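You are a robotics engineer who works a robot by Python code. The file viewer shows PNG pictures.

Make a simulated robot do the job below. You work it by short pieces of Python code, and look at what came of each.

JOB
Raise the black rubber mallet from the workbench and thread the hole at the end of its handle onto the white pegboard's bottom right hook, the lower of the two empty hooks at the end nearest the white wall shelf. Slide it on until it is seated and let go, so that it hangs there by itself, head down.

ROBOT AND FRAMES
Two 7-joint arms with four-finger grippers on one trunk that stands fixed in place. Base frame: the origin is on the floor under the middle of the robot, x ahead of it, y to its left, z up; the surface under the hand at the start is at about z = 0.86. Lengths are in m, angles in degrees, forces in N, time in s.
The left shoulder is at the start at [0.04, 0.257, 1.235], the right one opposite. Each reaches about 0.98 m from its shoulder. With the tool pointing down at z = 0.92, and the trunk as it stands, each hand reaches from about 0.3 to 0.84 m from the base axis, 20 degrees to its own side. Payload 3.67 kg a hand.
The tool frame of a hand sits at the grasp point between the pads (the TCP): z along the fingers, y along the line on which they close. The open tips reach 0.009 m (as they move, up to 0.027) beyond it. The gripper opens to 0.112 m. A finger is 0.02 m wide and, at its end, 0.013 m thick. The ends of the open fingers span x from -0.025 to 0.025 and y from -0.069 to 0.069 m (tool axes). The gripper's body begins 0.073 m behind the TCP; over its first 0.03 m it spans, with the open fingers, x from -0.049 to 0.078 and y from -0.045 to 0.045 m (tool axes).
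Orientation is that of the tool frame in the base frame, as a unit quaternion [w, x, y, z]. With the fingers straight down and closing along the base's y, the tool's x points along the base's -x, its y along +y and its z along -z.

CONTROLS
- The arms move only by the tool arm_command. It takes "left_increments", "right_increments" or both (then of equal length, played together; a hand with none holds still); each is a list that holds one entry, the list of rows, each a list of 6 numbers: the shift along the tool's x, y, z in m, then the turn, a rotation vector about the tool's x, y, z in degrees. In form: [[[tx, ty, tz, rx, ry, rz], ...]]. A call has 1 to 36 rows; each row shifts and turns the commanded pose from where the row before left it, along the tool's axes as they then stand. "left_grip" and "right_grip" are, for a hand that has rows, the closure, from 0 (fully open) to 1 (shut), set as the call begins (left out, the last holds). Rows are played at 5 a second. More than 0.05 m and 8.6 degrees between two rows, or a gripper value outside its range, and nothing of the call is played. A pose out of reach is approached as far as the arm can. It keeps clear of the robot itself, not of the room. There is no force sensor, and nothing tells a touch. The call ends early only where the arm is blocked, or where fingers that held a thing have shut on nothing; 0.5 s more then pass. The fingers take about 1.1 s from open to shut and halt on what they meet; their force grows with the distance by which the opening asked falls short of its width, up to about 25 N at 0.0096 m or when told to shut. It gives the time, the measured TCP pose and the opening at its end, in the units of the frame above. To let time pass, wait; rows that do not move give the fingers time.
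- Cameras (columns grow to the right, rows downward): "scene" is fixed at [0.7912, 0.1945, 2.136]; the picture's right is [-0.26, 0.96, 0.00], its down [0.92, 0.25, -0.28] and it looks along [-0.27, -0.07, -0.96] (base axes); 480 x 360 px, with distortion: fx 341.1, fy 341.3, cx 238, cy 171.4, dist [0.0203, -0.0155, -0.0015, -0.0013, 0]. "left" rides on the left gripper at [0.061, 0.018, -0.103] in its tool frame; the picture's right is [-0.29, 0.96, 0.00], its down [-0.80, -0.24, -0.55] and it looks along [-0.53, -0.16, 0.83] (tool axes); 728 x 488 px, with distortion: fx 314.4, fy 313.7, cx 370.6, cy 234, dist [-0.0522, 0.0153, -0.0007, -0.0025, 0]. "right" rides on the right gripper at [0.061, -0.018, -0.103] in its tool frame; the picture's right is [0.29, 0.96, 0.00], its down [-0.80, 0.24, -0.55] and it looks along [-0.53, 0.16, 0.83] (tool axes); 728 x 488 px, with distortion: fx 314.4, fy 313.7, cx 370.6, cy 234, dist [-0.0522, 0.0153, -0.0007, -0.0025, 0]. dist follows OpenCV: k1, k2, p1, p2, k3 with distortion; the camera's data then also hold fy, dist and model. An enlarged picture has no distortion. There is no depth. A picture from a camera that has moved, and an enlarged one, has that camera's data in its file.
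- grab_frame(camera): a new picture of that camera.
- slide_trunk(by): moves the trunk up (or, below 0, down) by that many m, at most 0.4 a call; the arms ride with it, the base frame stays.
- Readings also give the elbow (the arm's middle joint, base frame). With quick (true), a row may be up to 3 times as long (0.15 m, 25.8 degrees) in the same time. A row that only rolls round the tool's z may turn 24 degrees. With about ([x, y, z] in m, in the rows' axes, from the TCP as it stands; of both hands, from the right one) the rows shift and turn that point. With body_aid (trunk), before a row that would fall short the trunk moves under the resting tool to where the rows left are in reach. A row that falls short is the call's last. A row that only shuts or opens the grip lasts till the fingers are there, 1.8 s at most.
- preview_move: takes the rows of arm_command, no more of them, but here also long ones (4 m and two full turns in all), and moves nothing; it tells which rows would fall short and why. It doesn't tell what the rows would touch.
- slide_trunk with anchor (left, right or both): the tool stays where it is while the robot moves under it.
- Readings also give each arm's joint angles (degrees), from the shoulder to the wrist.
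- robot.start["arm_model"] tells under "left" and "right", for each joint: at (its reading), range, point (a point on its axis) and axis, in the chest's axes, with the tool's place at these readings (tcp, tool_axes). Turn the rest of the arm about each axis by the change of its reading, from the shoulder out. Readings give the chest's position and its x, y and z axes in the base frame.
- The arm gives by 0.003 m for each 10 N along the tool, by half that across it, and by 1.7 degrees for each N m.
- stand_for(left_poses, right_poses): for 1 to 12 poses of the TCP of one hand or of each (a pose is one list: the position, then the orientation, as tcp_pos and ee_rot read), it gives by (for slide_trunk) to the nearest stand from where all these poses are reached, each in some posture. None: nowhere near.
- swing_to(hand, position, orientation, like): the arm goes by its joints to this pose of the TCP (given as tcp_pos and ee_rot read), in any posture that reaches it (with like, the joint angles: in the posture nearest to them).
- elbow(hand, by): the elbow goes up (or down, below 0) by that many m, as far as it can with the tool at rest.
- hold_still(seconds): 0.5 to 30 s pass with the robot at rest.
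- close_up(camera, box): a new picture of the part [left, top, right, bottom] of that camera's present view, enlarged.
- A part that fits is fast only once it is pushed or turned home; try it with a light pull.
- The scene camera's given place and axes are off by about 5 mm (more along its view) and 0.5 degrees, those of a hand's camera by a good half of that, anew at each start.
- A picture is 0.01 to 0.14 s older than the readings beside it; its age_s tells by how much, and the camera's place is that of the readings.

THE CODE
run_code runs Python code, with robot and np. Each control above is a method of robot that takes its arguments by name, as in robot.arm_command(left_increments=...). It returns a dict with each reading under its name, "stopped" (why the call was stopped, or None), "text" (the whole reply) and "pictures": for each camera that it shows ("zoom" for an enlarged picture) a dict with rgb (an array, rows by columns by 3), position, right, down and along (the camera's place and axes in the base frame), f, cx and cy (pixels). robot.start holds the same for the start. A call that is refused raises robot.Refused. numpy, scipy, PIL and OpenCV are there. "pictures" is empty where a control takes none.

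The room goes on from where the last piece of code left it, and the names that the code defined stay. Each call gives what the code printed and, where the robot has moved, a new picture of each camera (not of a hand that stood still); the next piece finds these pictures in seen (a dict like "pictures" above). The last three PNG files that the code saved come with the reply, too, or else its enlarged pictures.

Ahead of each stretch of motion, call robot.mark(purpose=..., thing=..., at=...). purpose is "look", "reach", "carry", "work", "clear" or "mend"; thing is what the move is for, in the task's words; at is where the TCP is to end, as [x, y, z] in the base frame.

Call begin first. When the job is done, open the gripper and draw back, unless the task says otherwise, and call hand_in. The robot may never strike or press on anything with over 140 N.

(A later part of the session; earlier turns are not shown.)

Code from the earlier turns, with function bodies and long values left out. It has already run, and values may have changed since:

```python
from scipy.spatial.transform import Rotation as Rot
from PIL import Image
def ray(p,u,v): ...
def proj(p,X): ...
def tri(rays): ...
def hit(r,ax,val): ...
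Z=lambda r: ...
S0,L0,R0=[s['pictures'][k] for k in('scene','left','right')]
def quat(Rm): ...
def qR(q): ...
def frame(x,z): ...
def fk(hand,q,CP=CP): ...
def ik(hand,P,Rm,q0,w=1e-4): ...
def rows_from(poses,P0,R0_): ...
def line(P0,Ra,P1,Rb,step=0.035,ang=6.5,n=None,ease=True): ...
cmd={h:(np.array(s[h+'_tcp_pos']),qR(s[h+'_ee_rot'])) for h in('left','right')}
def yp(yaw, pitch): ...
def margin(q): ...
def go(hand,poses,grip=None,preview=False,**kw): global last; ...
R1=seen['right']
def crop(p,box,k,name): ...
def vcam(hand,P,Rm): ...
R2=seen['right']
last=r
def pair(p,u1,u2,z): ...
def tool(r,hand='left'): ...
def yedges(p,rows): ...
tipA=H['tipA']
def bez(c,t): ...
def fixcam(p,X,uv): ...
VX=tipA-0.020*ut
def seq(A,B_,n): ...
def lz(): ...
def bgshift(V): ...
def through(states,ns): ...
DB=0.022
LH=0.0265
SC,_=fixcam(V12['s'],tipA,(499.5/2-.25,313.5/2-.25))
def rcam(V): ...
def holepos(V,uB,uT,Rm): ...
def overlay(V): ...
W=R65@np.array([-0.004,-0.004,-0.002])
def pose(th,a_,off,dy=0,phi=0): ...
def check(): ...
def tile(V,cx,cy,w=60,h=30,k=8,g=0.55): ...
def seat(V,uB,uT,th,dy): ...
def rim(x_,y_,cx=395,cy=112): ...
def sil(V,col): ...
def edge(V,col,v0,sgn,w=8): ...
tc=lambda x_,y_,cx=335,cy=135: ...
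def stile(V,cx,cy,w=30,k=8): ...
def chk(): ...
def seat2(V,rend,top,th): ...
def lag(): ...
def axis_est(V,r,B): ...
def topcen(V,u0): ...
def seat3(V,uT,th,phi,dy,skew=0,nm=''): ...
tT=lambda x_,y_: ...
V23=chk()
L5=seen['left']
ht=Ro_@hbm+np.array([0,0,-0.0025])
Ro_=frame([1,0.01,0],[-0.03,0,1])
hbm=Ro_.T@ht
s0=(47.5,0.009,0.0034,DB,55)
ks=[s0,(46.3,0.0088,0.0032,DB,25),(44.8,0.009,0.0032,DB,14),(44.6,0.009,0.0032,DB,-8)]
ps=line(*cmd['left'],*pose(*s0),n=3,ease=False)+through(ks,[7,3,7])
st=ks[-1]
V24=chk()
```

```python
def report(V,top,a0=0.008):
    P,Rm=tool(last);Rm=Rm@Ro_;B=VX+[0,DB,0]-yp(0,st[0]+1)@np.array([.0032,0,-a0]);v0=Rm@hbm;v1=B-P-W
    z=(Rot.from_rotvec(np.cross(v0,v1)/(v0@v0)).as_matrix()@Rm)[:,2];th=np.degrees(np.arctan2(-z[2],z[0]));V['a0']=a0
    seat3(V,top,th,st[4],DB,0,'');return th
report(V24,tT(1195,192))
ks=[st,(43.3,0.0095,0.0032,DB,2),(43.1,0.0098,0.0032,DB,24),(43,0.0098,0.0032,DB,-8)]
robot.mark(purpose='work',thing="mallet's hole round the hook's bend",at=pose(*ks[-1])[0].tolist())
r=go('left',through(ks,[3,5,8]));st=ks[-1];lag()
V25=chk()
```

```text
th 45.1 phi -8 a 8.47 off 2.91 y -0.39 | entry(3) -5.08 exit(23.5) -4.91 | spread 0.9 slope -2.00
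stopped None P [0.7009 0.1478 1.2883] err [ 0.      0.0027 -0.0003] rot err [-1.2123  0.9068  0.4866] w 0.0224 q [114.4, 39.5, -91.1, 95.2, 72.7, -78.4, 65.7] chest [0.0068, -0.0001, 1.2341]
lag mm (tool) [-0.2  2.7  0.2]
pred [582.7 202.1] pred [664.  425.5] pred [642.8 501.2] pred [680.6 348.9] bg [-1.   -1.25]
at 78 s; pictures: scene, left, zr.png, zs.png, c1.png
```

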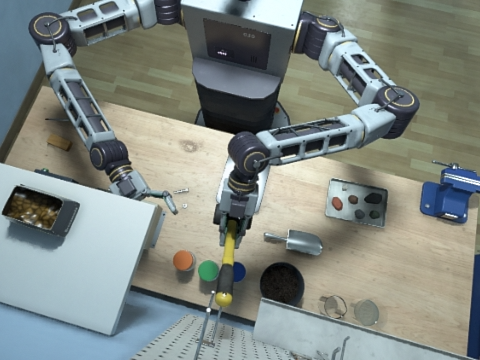

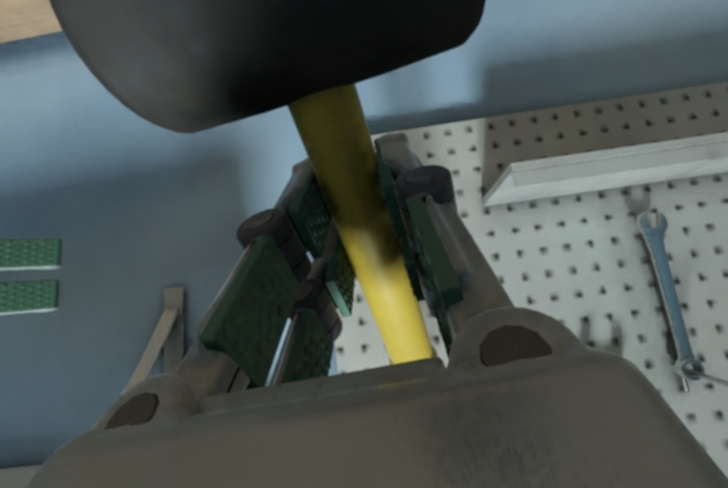

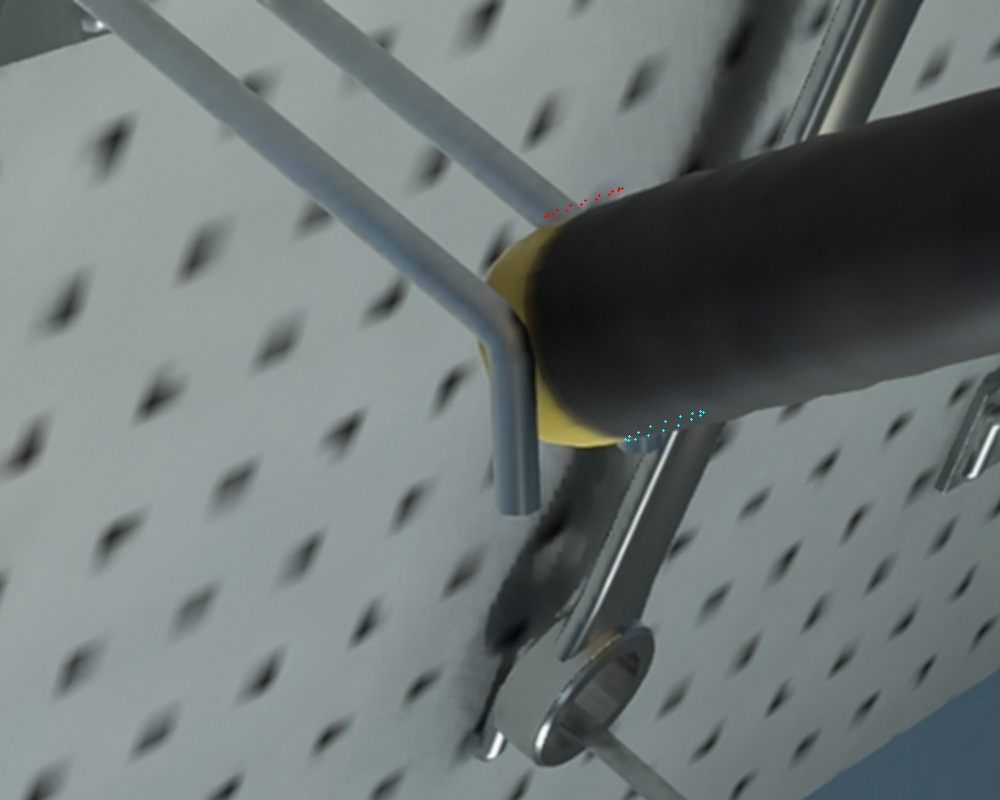

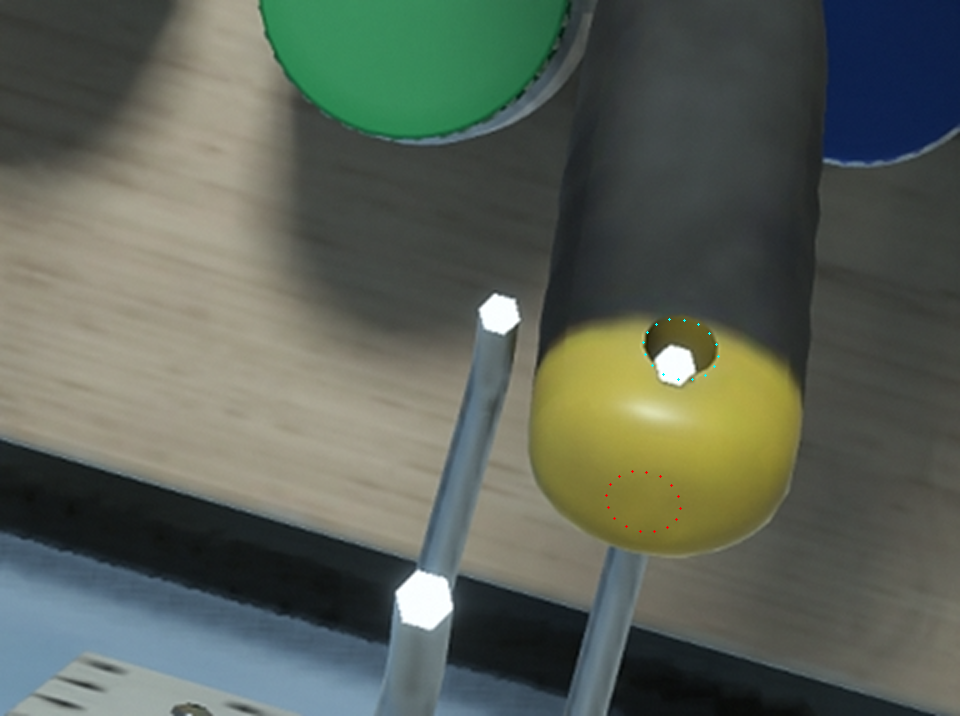

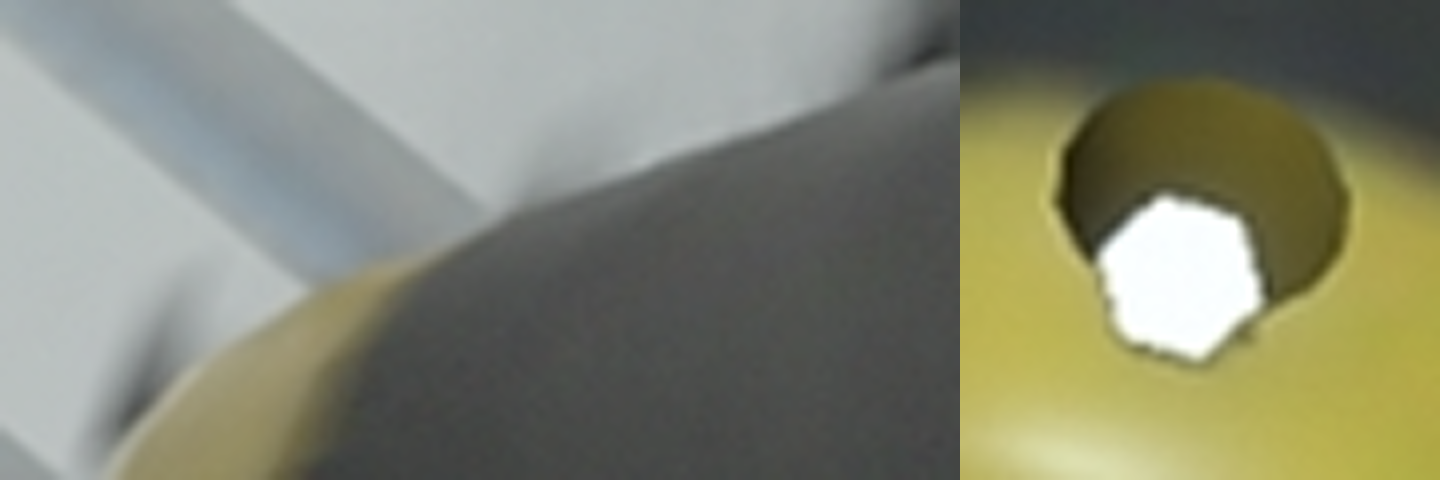

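```python
report(V25,tT(1203,200),0.009)
def aof(th): return 0.0098+(43-th)*0.00041
def cycle(th0,d,hi=24,lo=-8,n=7):
    out=[]
    for j,(p0,p1) in enumerate(((lo,hi),(hi,lo))):
        for t in np.arange(1,n+1)/n:
            th=th0-d*(j+min(1,t*1.5));e=t-0.4*np.sin(2*np.pi*t)/(2*np.pi)
            out.append((th,aof(th),0.0032,DB,p0+(p1-p0)*e))
    return out
for i in range(2):
    cs=cycle(st[0],1.0)
    robot.mark(purpose='work',thing="mallet's hole round the hook's bend",at=pose(*cs[-1])[0].tolist())
    r=go('left',[pose(*c_) for c_ in cs]);st=cs[-1];e=lag()
    if e[2]<-4 or r['stopped']: break
V26=chk()
```

```text
th 42.9 phi -8 a 8.88 off 3.57 y -0.10 | entry(3) -4.28 exit(23.5) -4.80 | spread 0.8 slope -0.31
stopped None P [0.7041 0.1471 1.2854] err [-0.0021  0.002   0.0021] rot err [-1.2343  1.1565  0.8154] w 0.0224 q [113.6, 39.9, -91.4, 96.1, 70.2, -77.1, 66.5] chest [0.0045, 0.0015, 1.2353]
lag mm (tool) [-0.4  2.  -3. ]
stopped None P [0.7093 0.1465 1.2807] err [-0.0024  0.0014  0.0025] rot err [-0.8013  1.1821  0.6974] w 0.0224 q [112.9, 40.3, -91.7, 96.8, 67.8, -75.3, 67.7] chest [0.0047, 0.0009, 1.2324]
lag mm (tool) [-0.5  1.3 -3.5]
pred [565.3 187. ] pred [658.5 406.4] pred [639.5 514. ] pred [680.4 350.9] bg [-5.   -3.75]
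at 85 s; pictures: scene, left, zr.png, zs.png, c1.png
```

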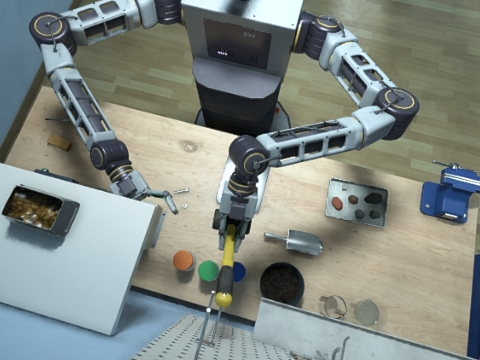

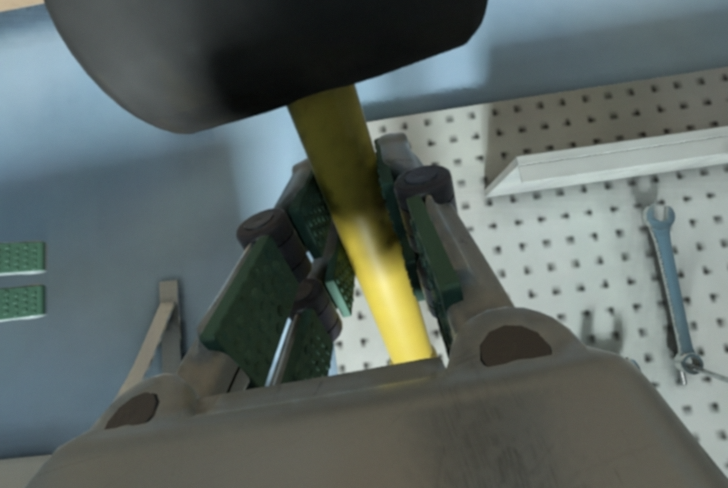

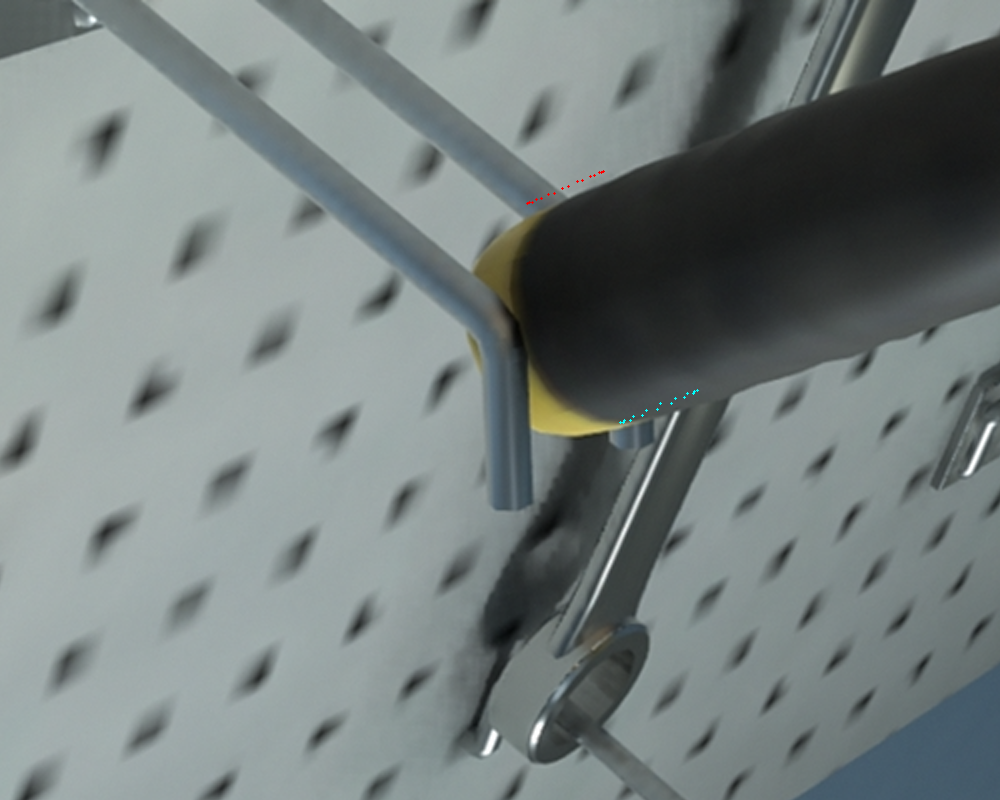

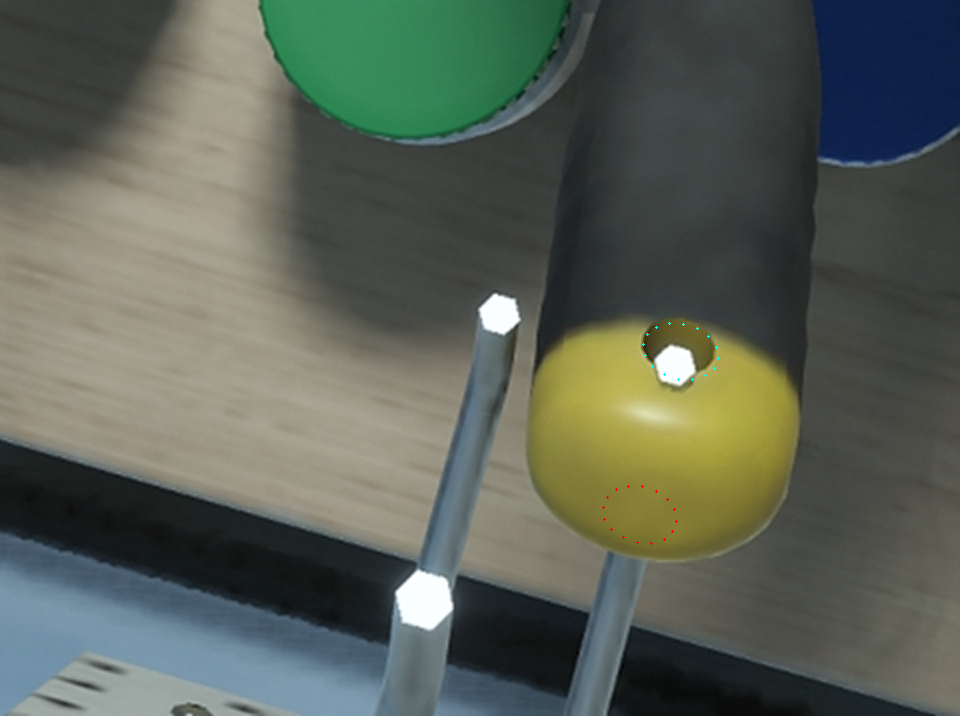

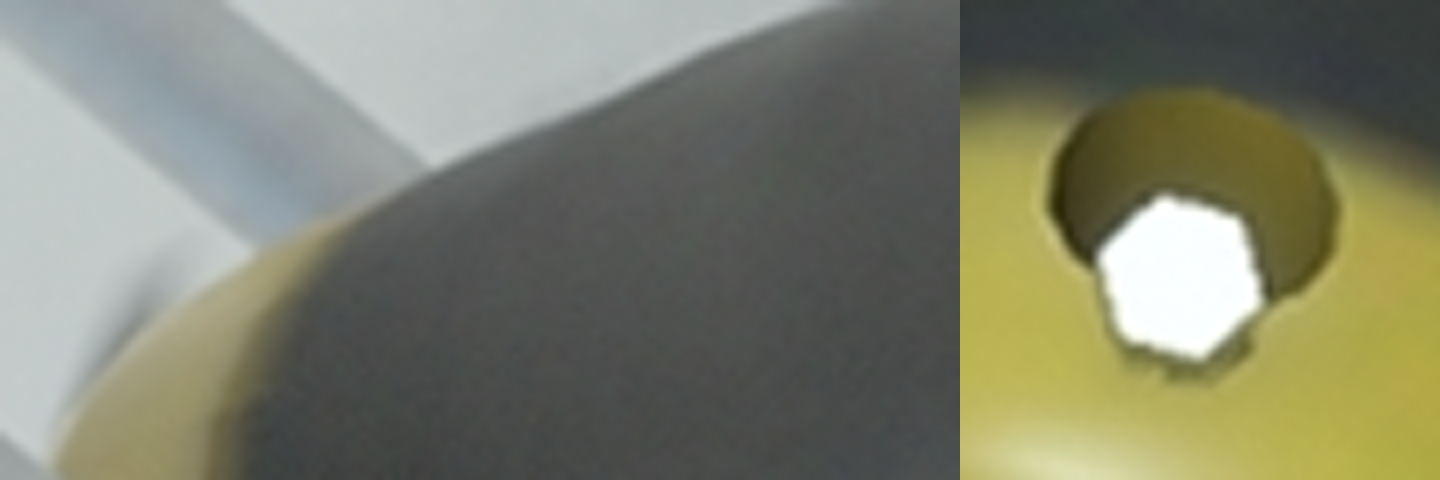

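```python
report(V26,tT(1195,203),0.0105)
for d_ in (1.0,1.2,1.5):
    cs=cycle(st[0],d_)
    robot.mark(purpose='work',thing="mallet's hole round the hook's bend",at=pose(*cs[-1])[0].tolist())
    r=go('left',[pose(*c_) for c_ in cs]);st=cs[-1];e=lag()
    if e[2]<-4.5 or r['stopped']: break
print(st)
V27=chk()
```

```text
th 39.9 phi -8 a 10.05 off 3.69 y -0.34 | entry(3) -4.41 exit(23.5) -5.10 | spread 0.9 slope 1.06
stopped None P [0.7143 0.1461 1.2767] err [-0.0032  0.001   0.0033] rot err [-1.2232  0.8873  0.6017] w 0.0224 q [111.9, 40.5, -91.8, 97.6, 64.6, -73.9, 69.2] chest [0.0048, 0.0006, 1.2347]
lag mm (tool) [-0.8  0.9 -4.5]
(37.0, 0.01226, 0.0032, 0.022, np.float64(-8.0))
pred [561.2 181.4] pred [660.2 398.3] pred [637.7 520.7] pred [680.1 352.6] bg [-4.5  -4.25]
at 88 s; pictures: scene, left, zr.png, zs.png, c1.png
```

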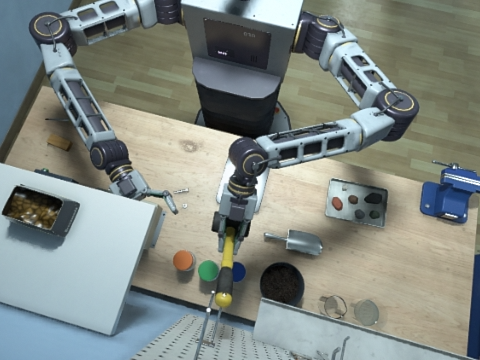

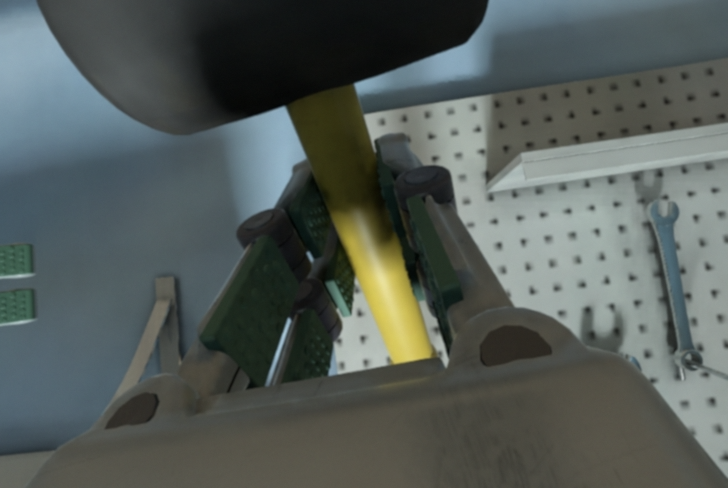

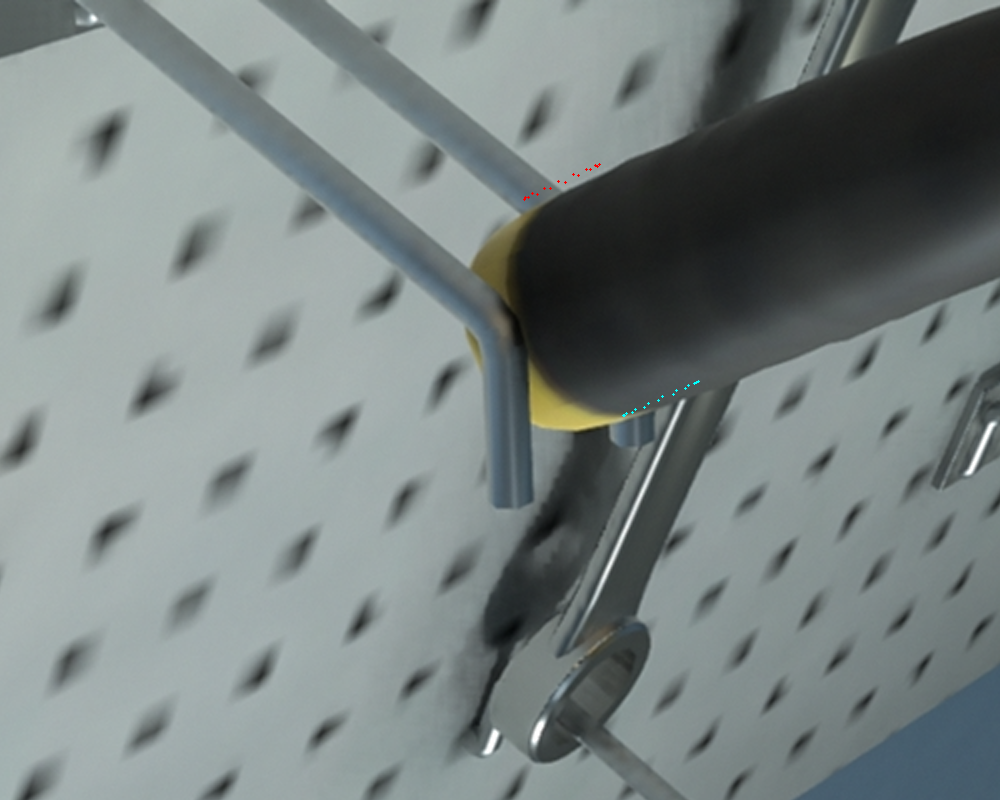

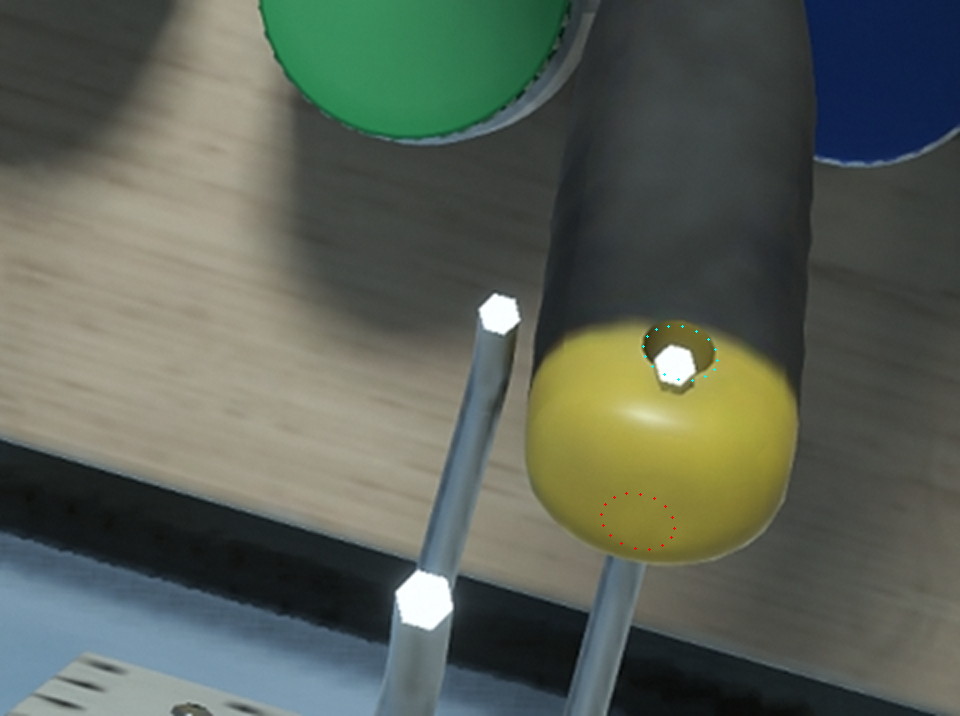

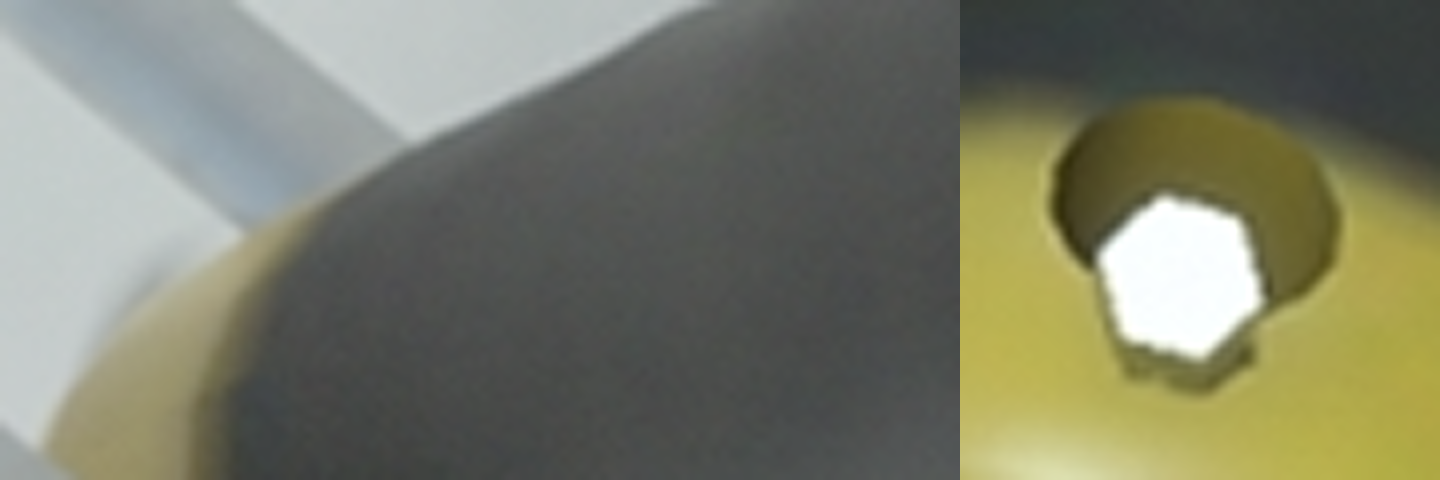

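```python
report(V27,tT(1196,208),0.011)
d_=0.8
for i in range(3):
    cs=cycle(st[0],d_)
    robot.mark(purpose='work',thing="mallet's hole round the hook's bend",at=pose(*cs[-1])[0].tolist())
    r=go('left',[pose(*c_) for c_ in cs]);st=cs[-1];e=lag()
    if e[2]<-5.5 or r['stopped']: break
    d_=1.0 if e[2]<-3.5 else 1.4
print(st)
V28=chk()
```

```text
th 38.2 phi -8 a 10.86 off 3.61 y -0.29 | entry(3) -4.68 exit(23.5) -5.31 | spread 0.6 slope -0.19
stopped None P [0.7199 0.1467 1.2724] err [-0.0023  0.0016  0.0028] rot err [-0.9734  0.8623  0.8219] w 0.0224 q [111.5, 40.8, -92.4, 98.0, 62.6, -72.4, 70.0] chest [0.0047, 0.0006, 1.2343]
lag mm (tool) [-1.1  1.4 -3.5]
stopped None P [0.7274 0.1474 1.2664] err [-0.0033  0.0023  0.0029] rot err [-0.9942  0.6811  0.8854] w 0.0224 q [110.4, 41.1, -93.0, 98.7, 58.5, -70.3, 71.8] chest [0.0055, 0.0013, 1.2337]
lag mm (tool) [-0.9  2.2 -4.4]
stopped None P [0.7354 0.1475 1.2623] err [-0.0015  0.0024  0.0029] rot err [-0.6372  0.2407  0.7801] w 0.0224 q [109.0, 41.5, -93.1, 99.3, 54.6, -68.3, 73.4] chest [0.0052, 0.0024, 1.2345]
lag mm (tool) [-2.   2.1 -2.9]
(30.6, 0.014883999999999998, 0.0032, 0.022, np.float64(-8.0))
pred [542.2 178.6] pred [658.6 385.5] pred [631.5 543.6] pred [678.4 360.4] bg [-5.    0.75]
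at 98 s; pictures: scene, left, zr.png, zs.png, c1.png
```

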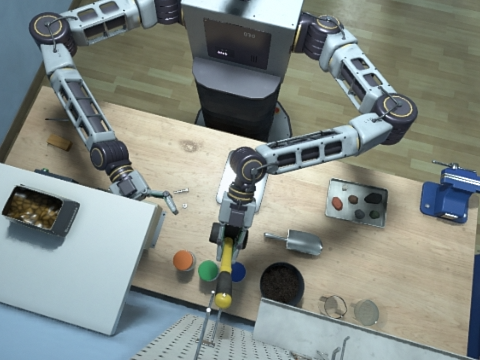

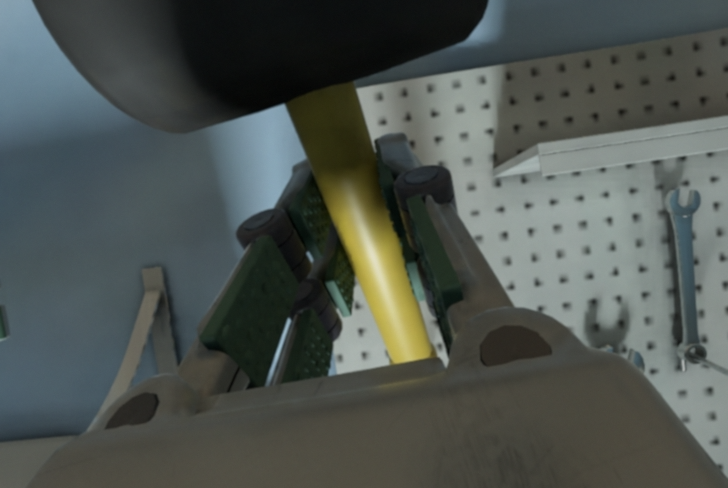

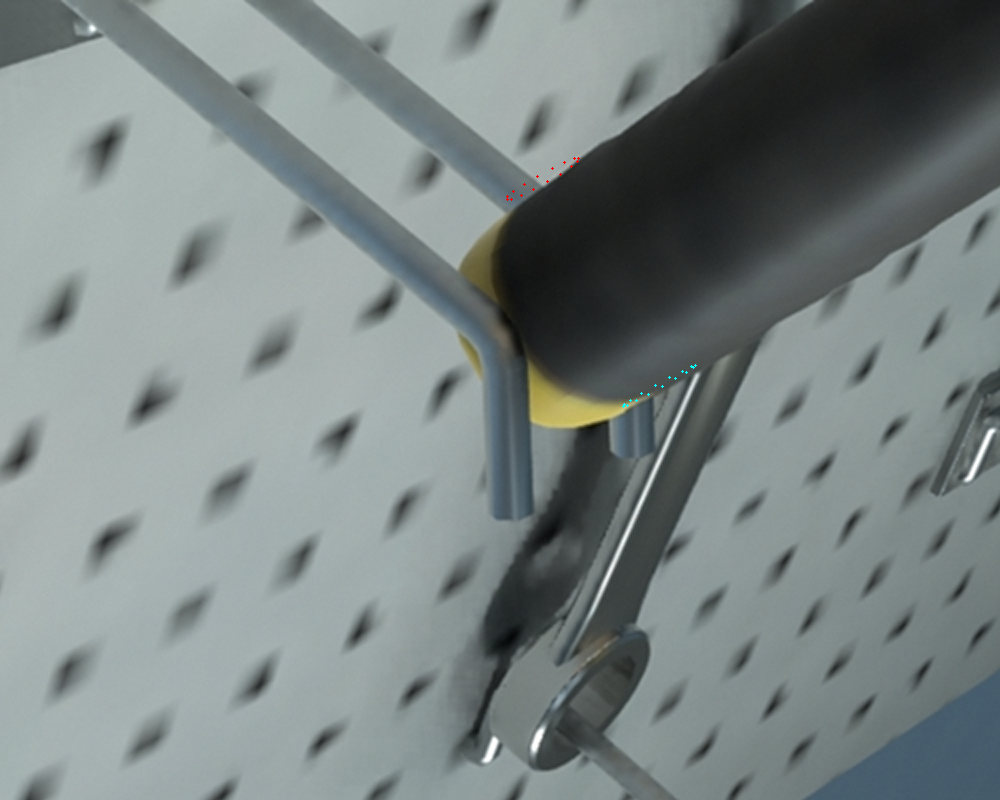

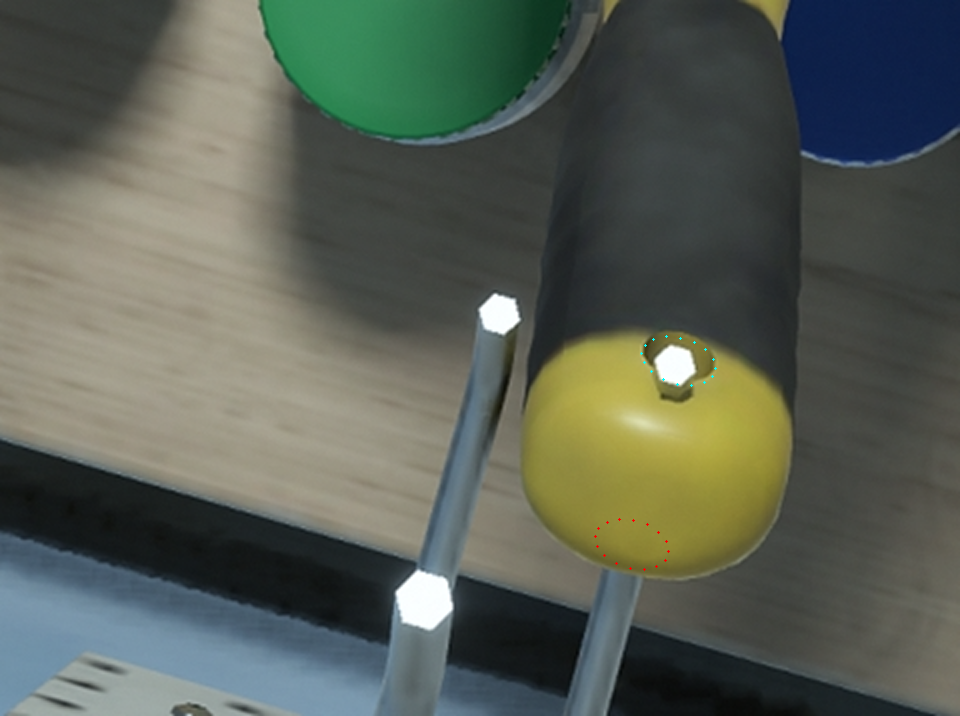

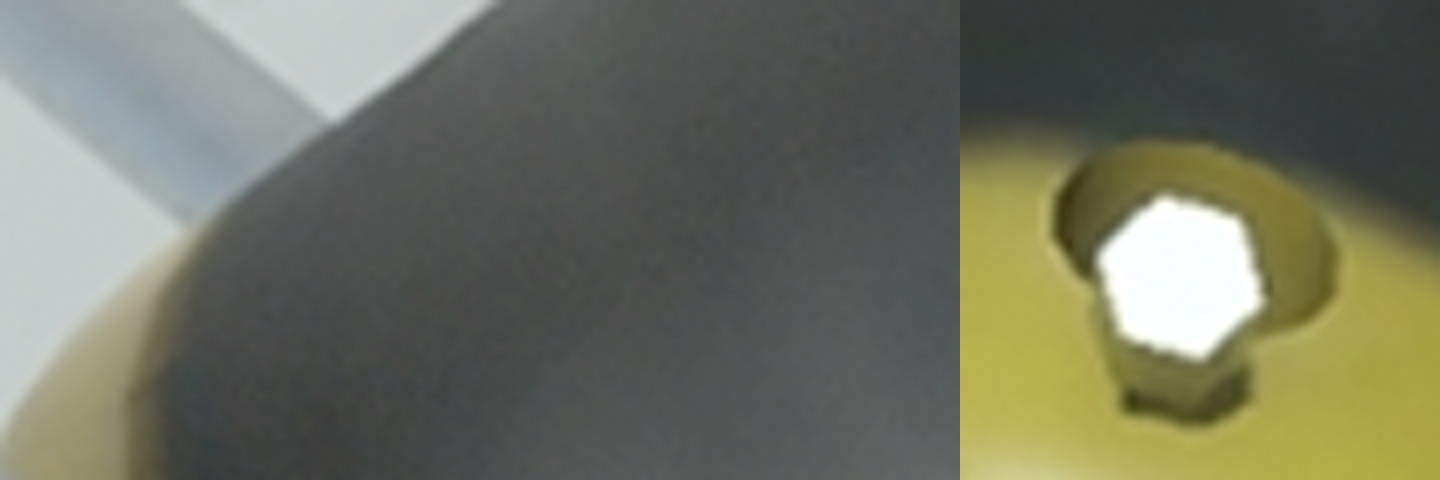

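```python
report(V28,tT(1196,236),0.014)
for d_ in (1.6,2.2):
    cs=[(c_[0],c_[1],0.0045,c_[3],c_[4]) for c_ in cycle(st[0],d_)]
    robot.mark(purpose='work',thing="mallet's hole round the hook's bend",at=pose(*cs[-1])[0].tolist())
    r=go('left',[pose(*c_) for c_ in cs]);st=cs[-1];e=lag()
    if e[2]<-4.5 or r['stopped']: break
print(st)
V29=chk()
```

```text
th 31.3 phi -8 a 13.66 off 3.55 y -0.12 | entry(3) -4.75 exit(23.5) -5.71 | spread 1.2 slope -3.00
stopped None P [0.7479 0.1466 1.2558] err [-0.      0.0015  0.0014] rot err [-0.2267  0.0225  0.6995] w 0.0224 q [107.4, 41.6, -93.7, 99.5, 49.3, -65.7, 76.0] chest [0.0074, 0.0011, 1.2346]
lag mm (tool) [-1.4  1.3 -0.7]
stopped None P [0.7621 0.1465 1.2474] err [-0.0005  0.0014  0.0002] rot err [-0.144  -0.4193  0.6174] w 0.0224 q [105.2, 41.6, -94.1, 99.3, 42.0, -62.6, 79.4] chest [0.0078, 0.0008, 1.2343]
lag mm (tool) [-0.2  1.4 -0.6]
(23.0, 0.018, 0.0045, 0.022, np.float64(-8.0))
pred [514.8 172.1] pred [649.4 363.1] pred [622.  577.9] pred [673.6 379.2] bg [-3.5 -0.5]
at 104 s; pictures: scene, left, zr.png, zs.png, c1.png
```

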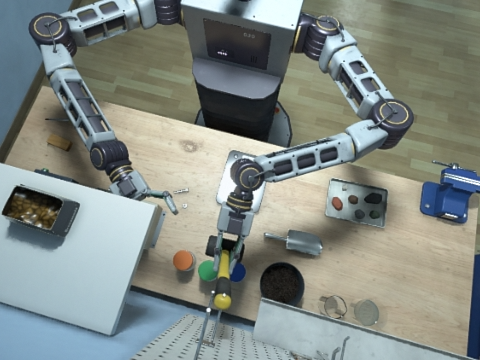

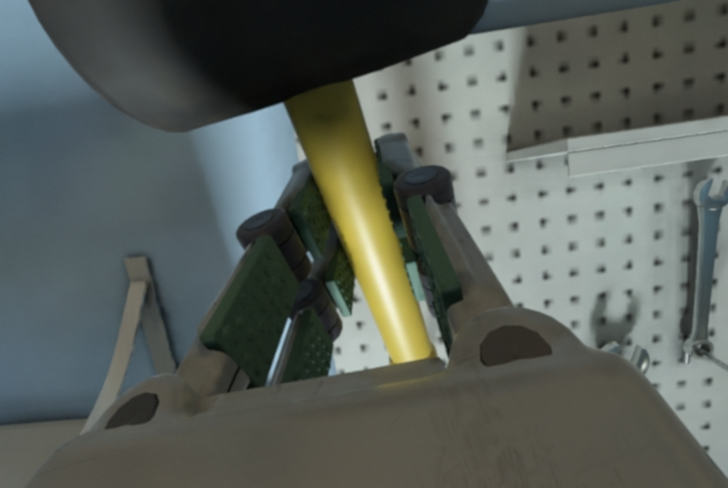

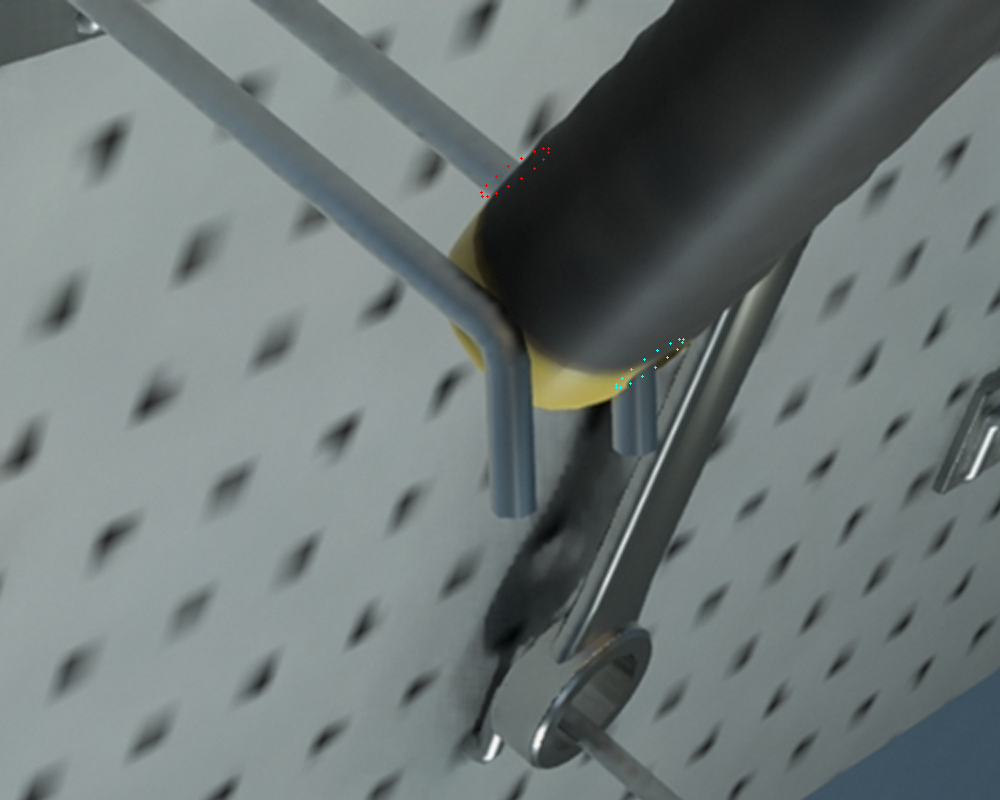

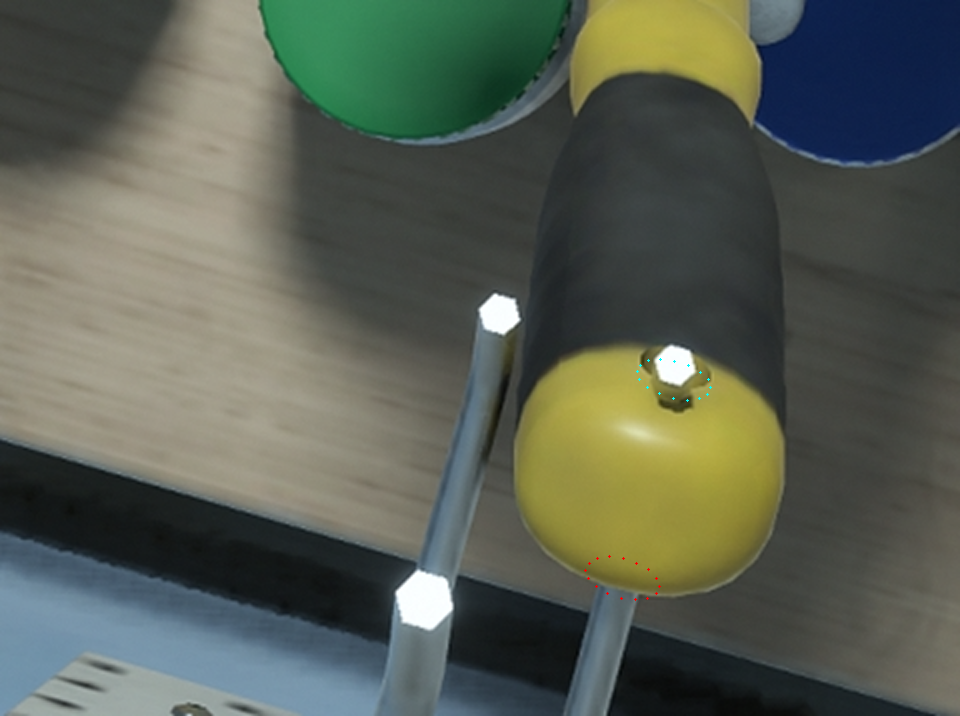

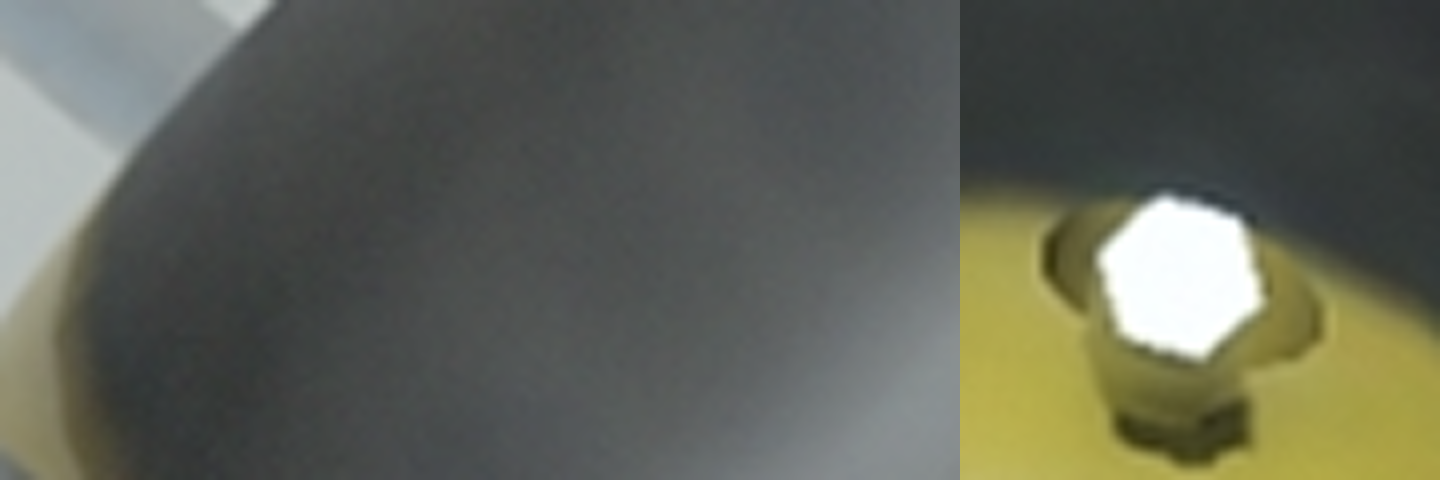

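```python
report(V29,tT(1183,288),0.0175)
ks=[st,(20,0.0206,0.0043,DB,7),(15,0.0238,0.0035,DB,4),(9,0.029,0.0028,DB,1),(5,0.037,0.0021,DB,0)]
robot.mark(purpose='work',thing="mallet along the bottom right hook",at=pose(*ks[-1])[0].tolist())
r=go('left',through(ks,[6,4,4,4]));st=ks[-1];lag()
V30=check()
w1=Z(robot.close_up(camera='right',box=[290,180,412,261]));Image.fromarray(w1['rgb']).save('c1.png')
```

```text
th 23.1 phi -8 a 16.48 off 4.45 y -0.13 | entry(3) -2.88 exit(23.5) -4.87 | spread 1.4 slope 1.38
stopped None P [0.8302 0.17   1.2289] err [-0.0085 -0.0025  0.003 ] rot err [-0.0605 -0.8805  0.0019] w 0.0224 q [96.6, 39.8, -96.2, 90.6, 10.9, -50.6, 88.4] chest [0.0004, 0.0, 1.2348]
lag mm (tool) [-2.  -2.5 -8.8]
pred [372.8  72. ] pred [536.8 210.2] pred [578.3 739.2] pred [637.9 516.1] bg [-12.5  -14.25]
at 108 s; pictures: scene, right, left, zr.png, zs.png, c1.png
```

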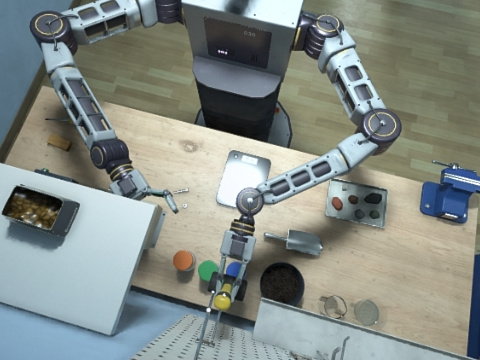

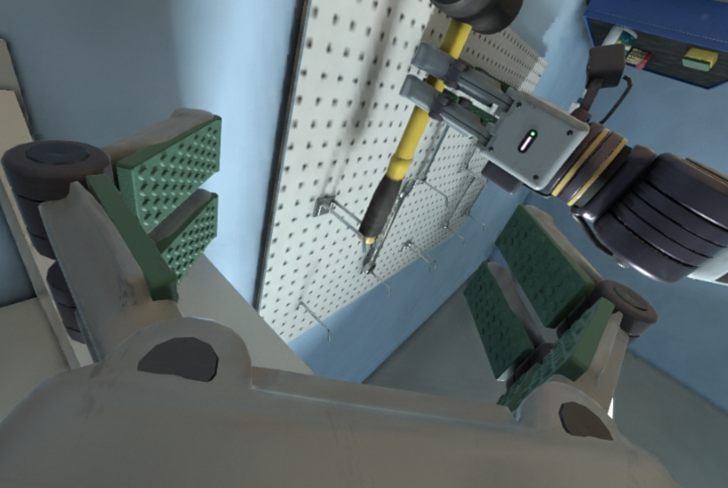

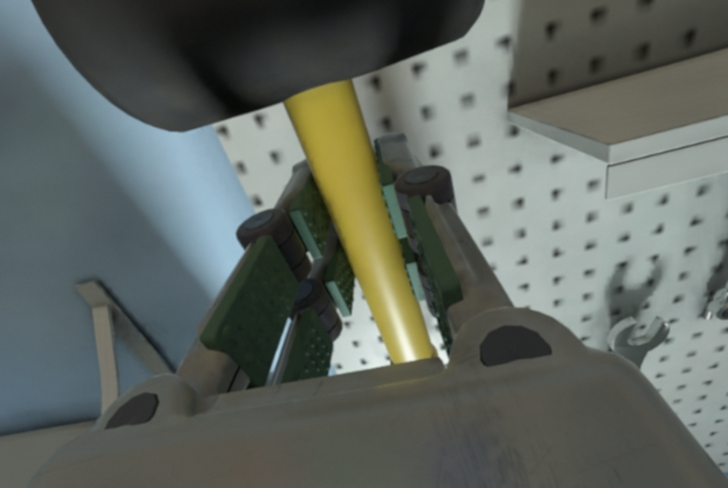

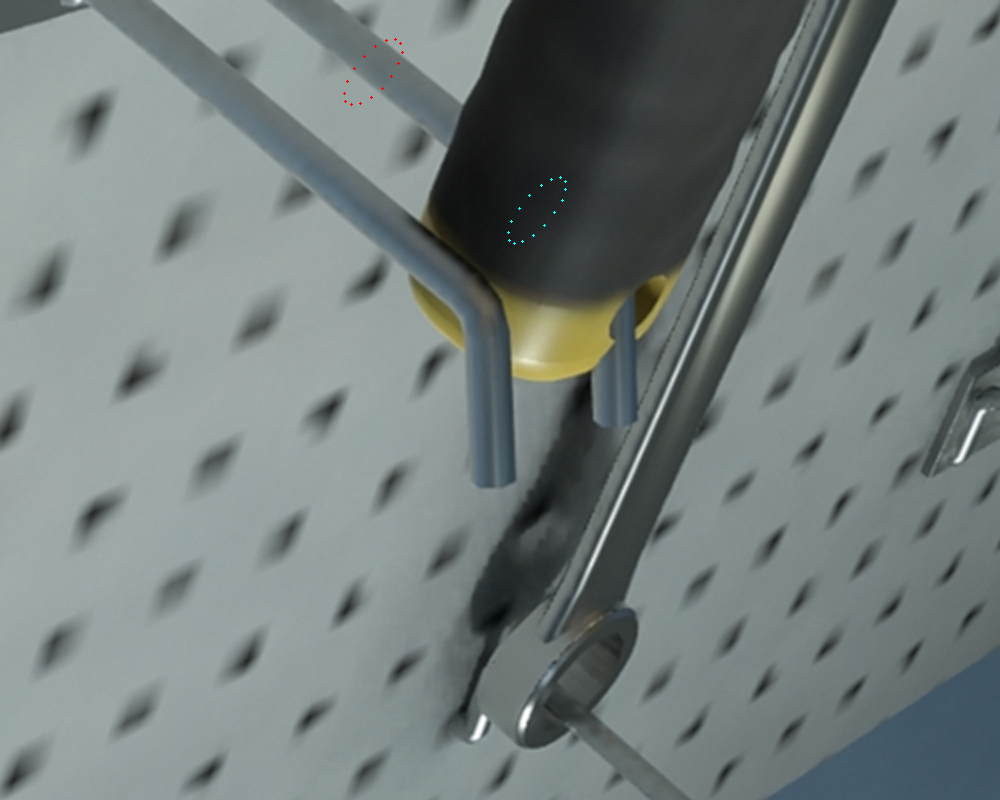

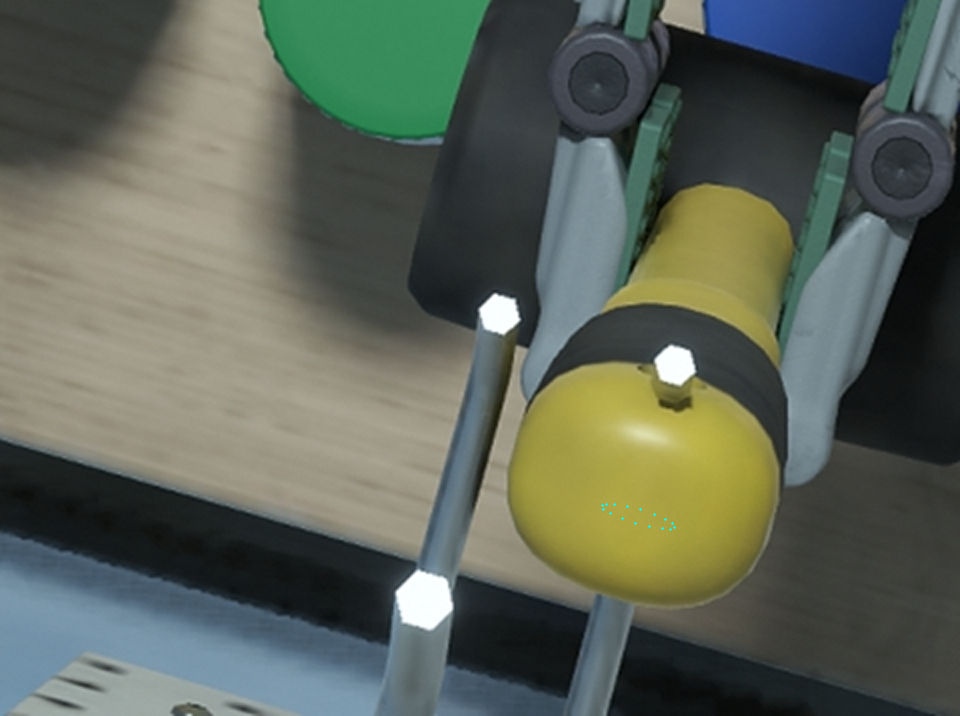

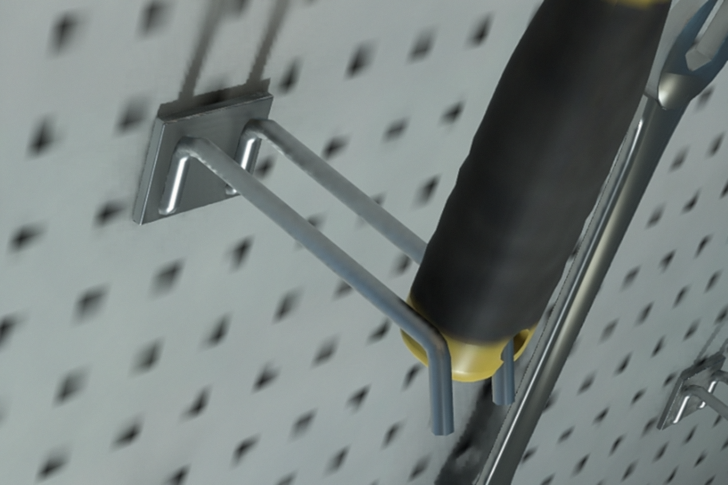

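```python
R3=seen['right'];rc=rcam(V30);yB=tipA[1]+DB
T_=hit(ray(rc,(638+200)/2-.5,309/2-.5),1,yB);print('exit',T_,proj(SC,T_)*2)
R3c,_=fixcam(R3,tipA,proj(R3,hit(ray(w1,442.5,433),1,tipA[1]))[0])
n_=hit(ray(R3c,457,35),1,yB);c_=hit(ray(R3c,399,167),1,yB);print(n_,c_,np.degrees(np.arctan2(c_[0]-n_[0],c_[2]-n_[2])))
C_=T_+[LH/2,0,-.0006];th_=np.degrees(np.arctan2(C_[0]-n_[0],C_[2]-n_[2]));print(th_)
Rw=yp(0,2.5);B=T_+Rw[:,2]*LH;print(Rw.T@(VX+[0,DB,0]-B))
P,Rm=tool(last);print('hole in tool now',Rm.T@(B-P-W),'model',Ro_@hbm)
Image.fromarray(np.concatenate([np.concatenate([V23['l']['rgb'],V25['l']['rgb']],1),np.concatenate([V29['l']['rgb'],V30['l']['rgb']],1)],0)).save('c3.png')
```

```text
exit [0.8366 0.1697 1.4287] [[673.1012 380.7919]]
[0.8313 0.1697 1.1873] [0.841  0.1697 1.3284] 3.924762149723509
4.3926349952616945
[ 0.0038 -0.     -0.0207]
hole in tool now [-0.1972  0.0018  0.0101] model [-0.1972 -0.0007  0.0148]
at 108 s; pictures: c3.png
```

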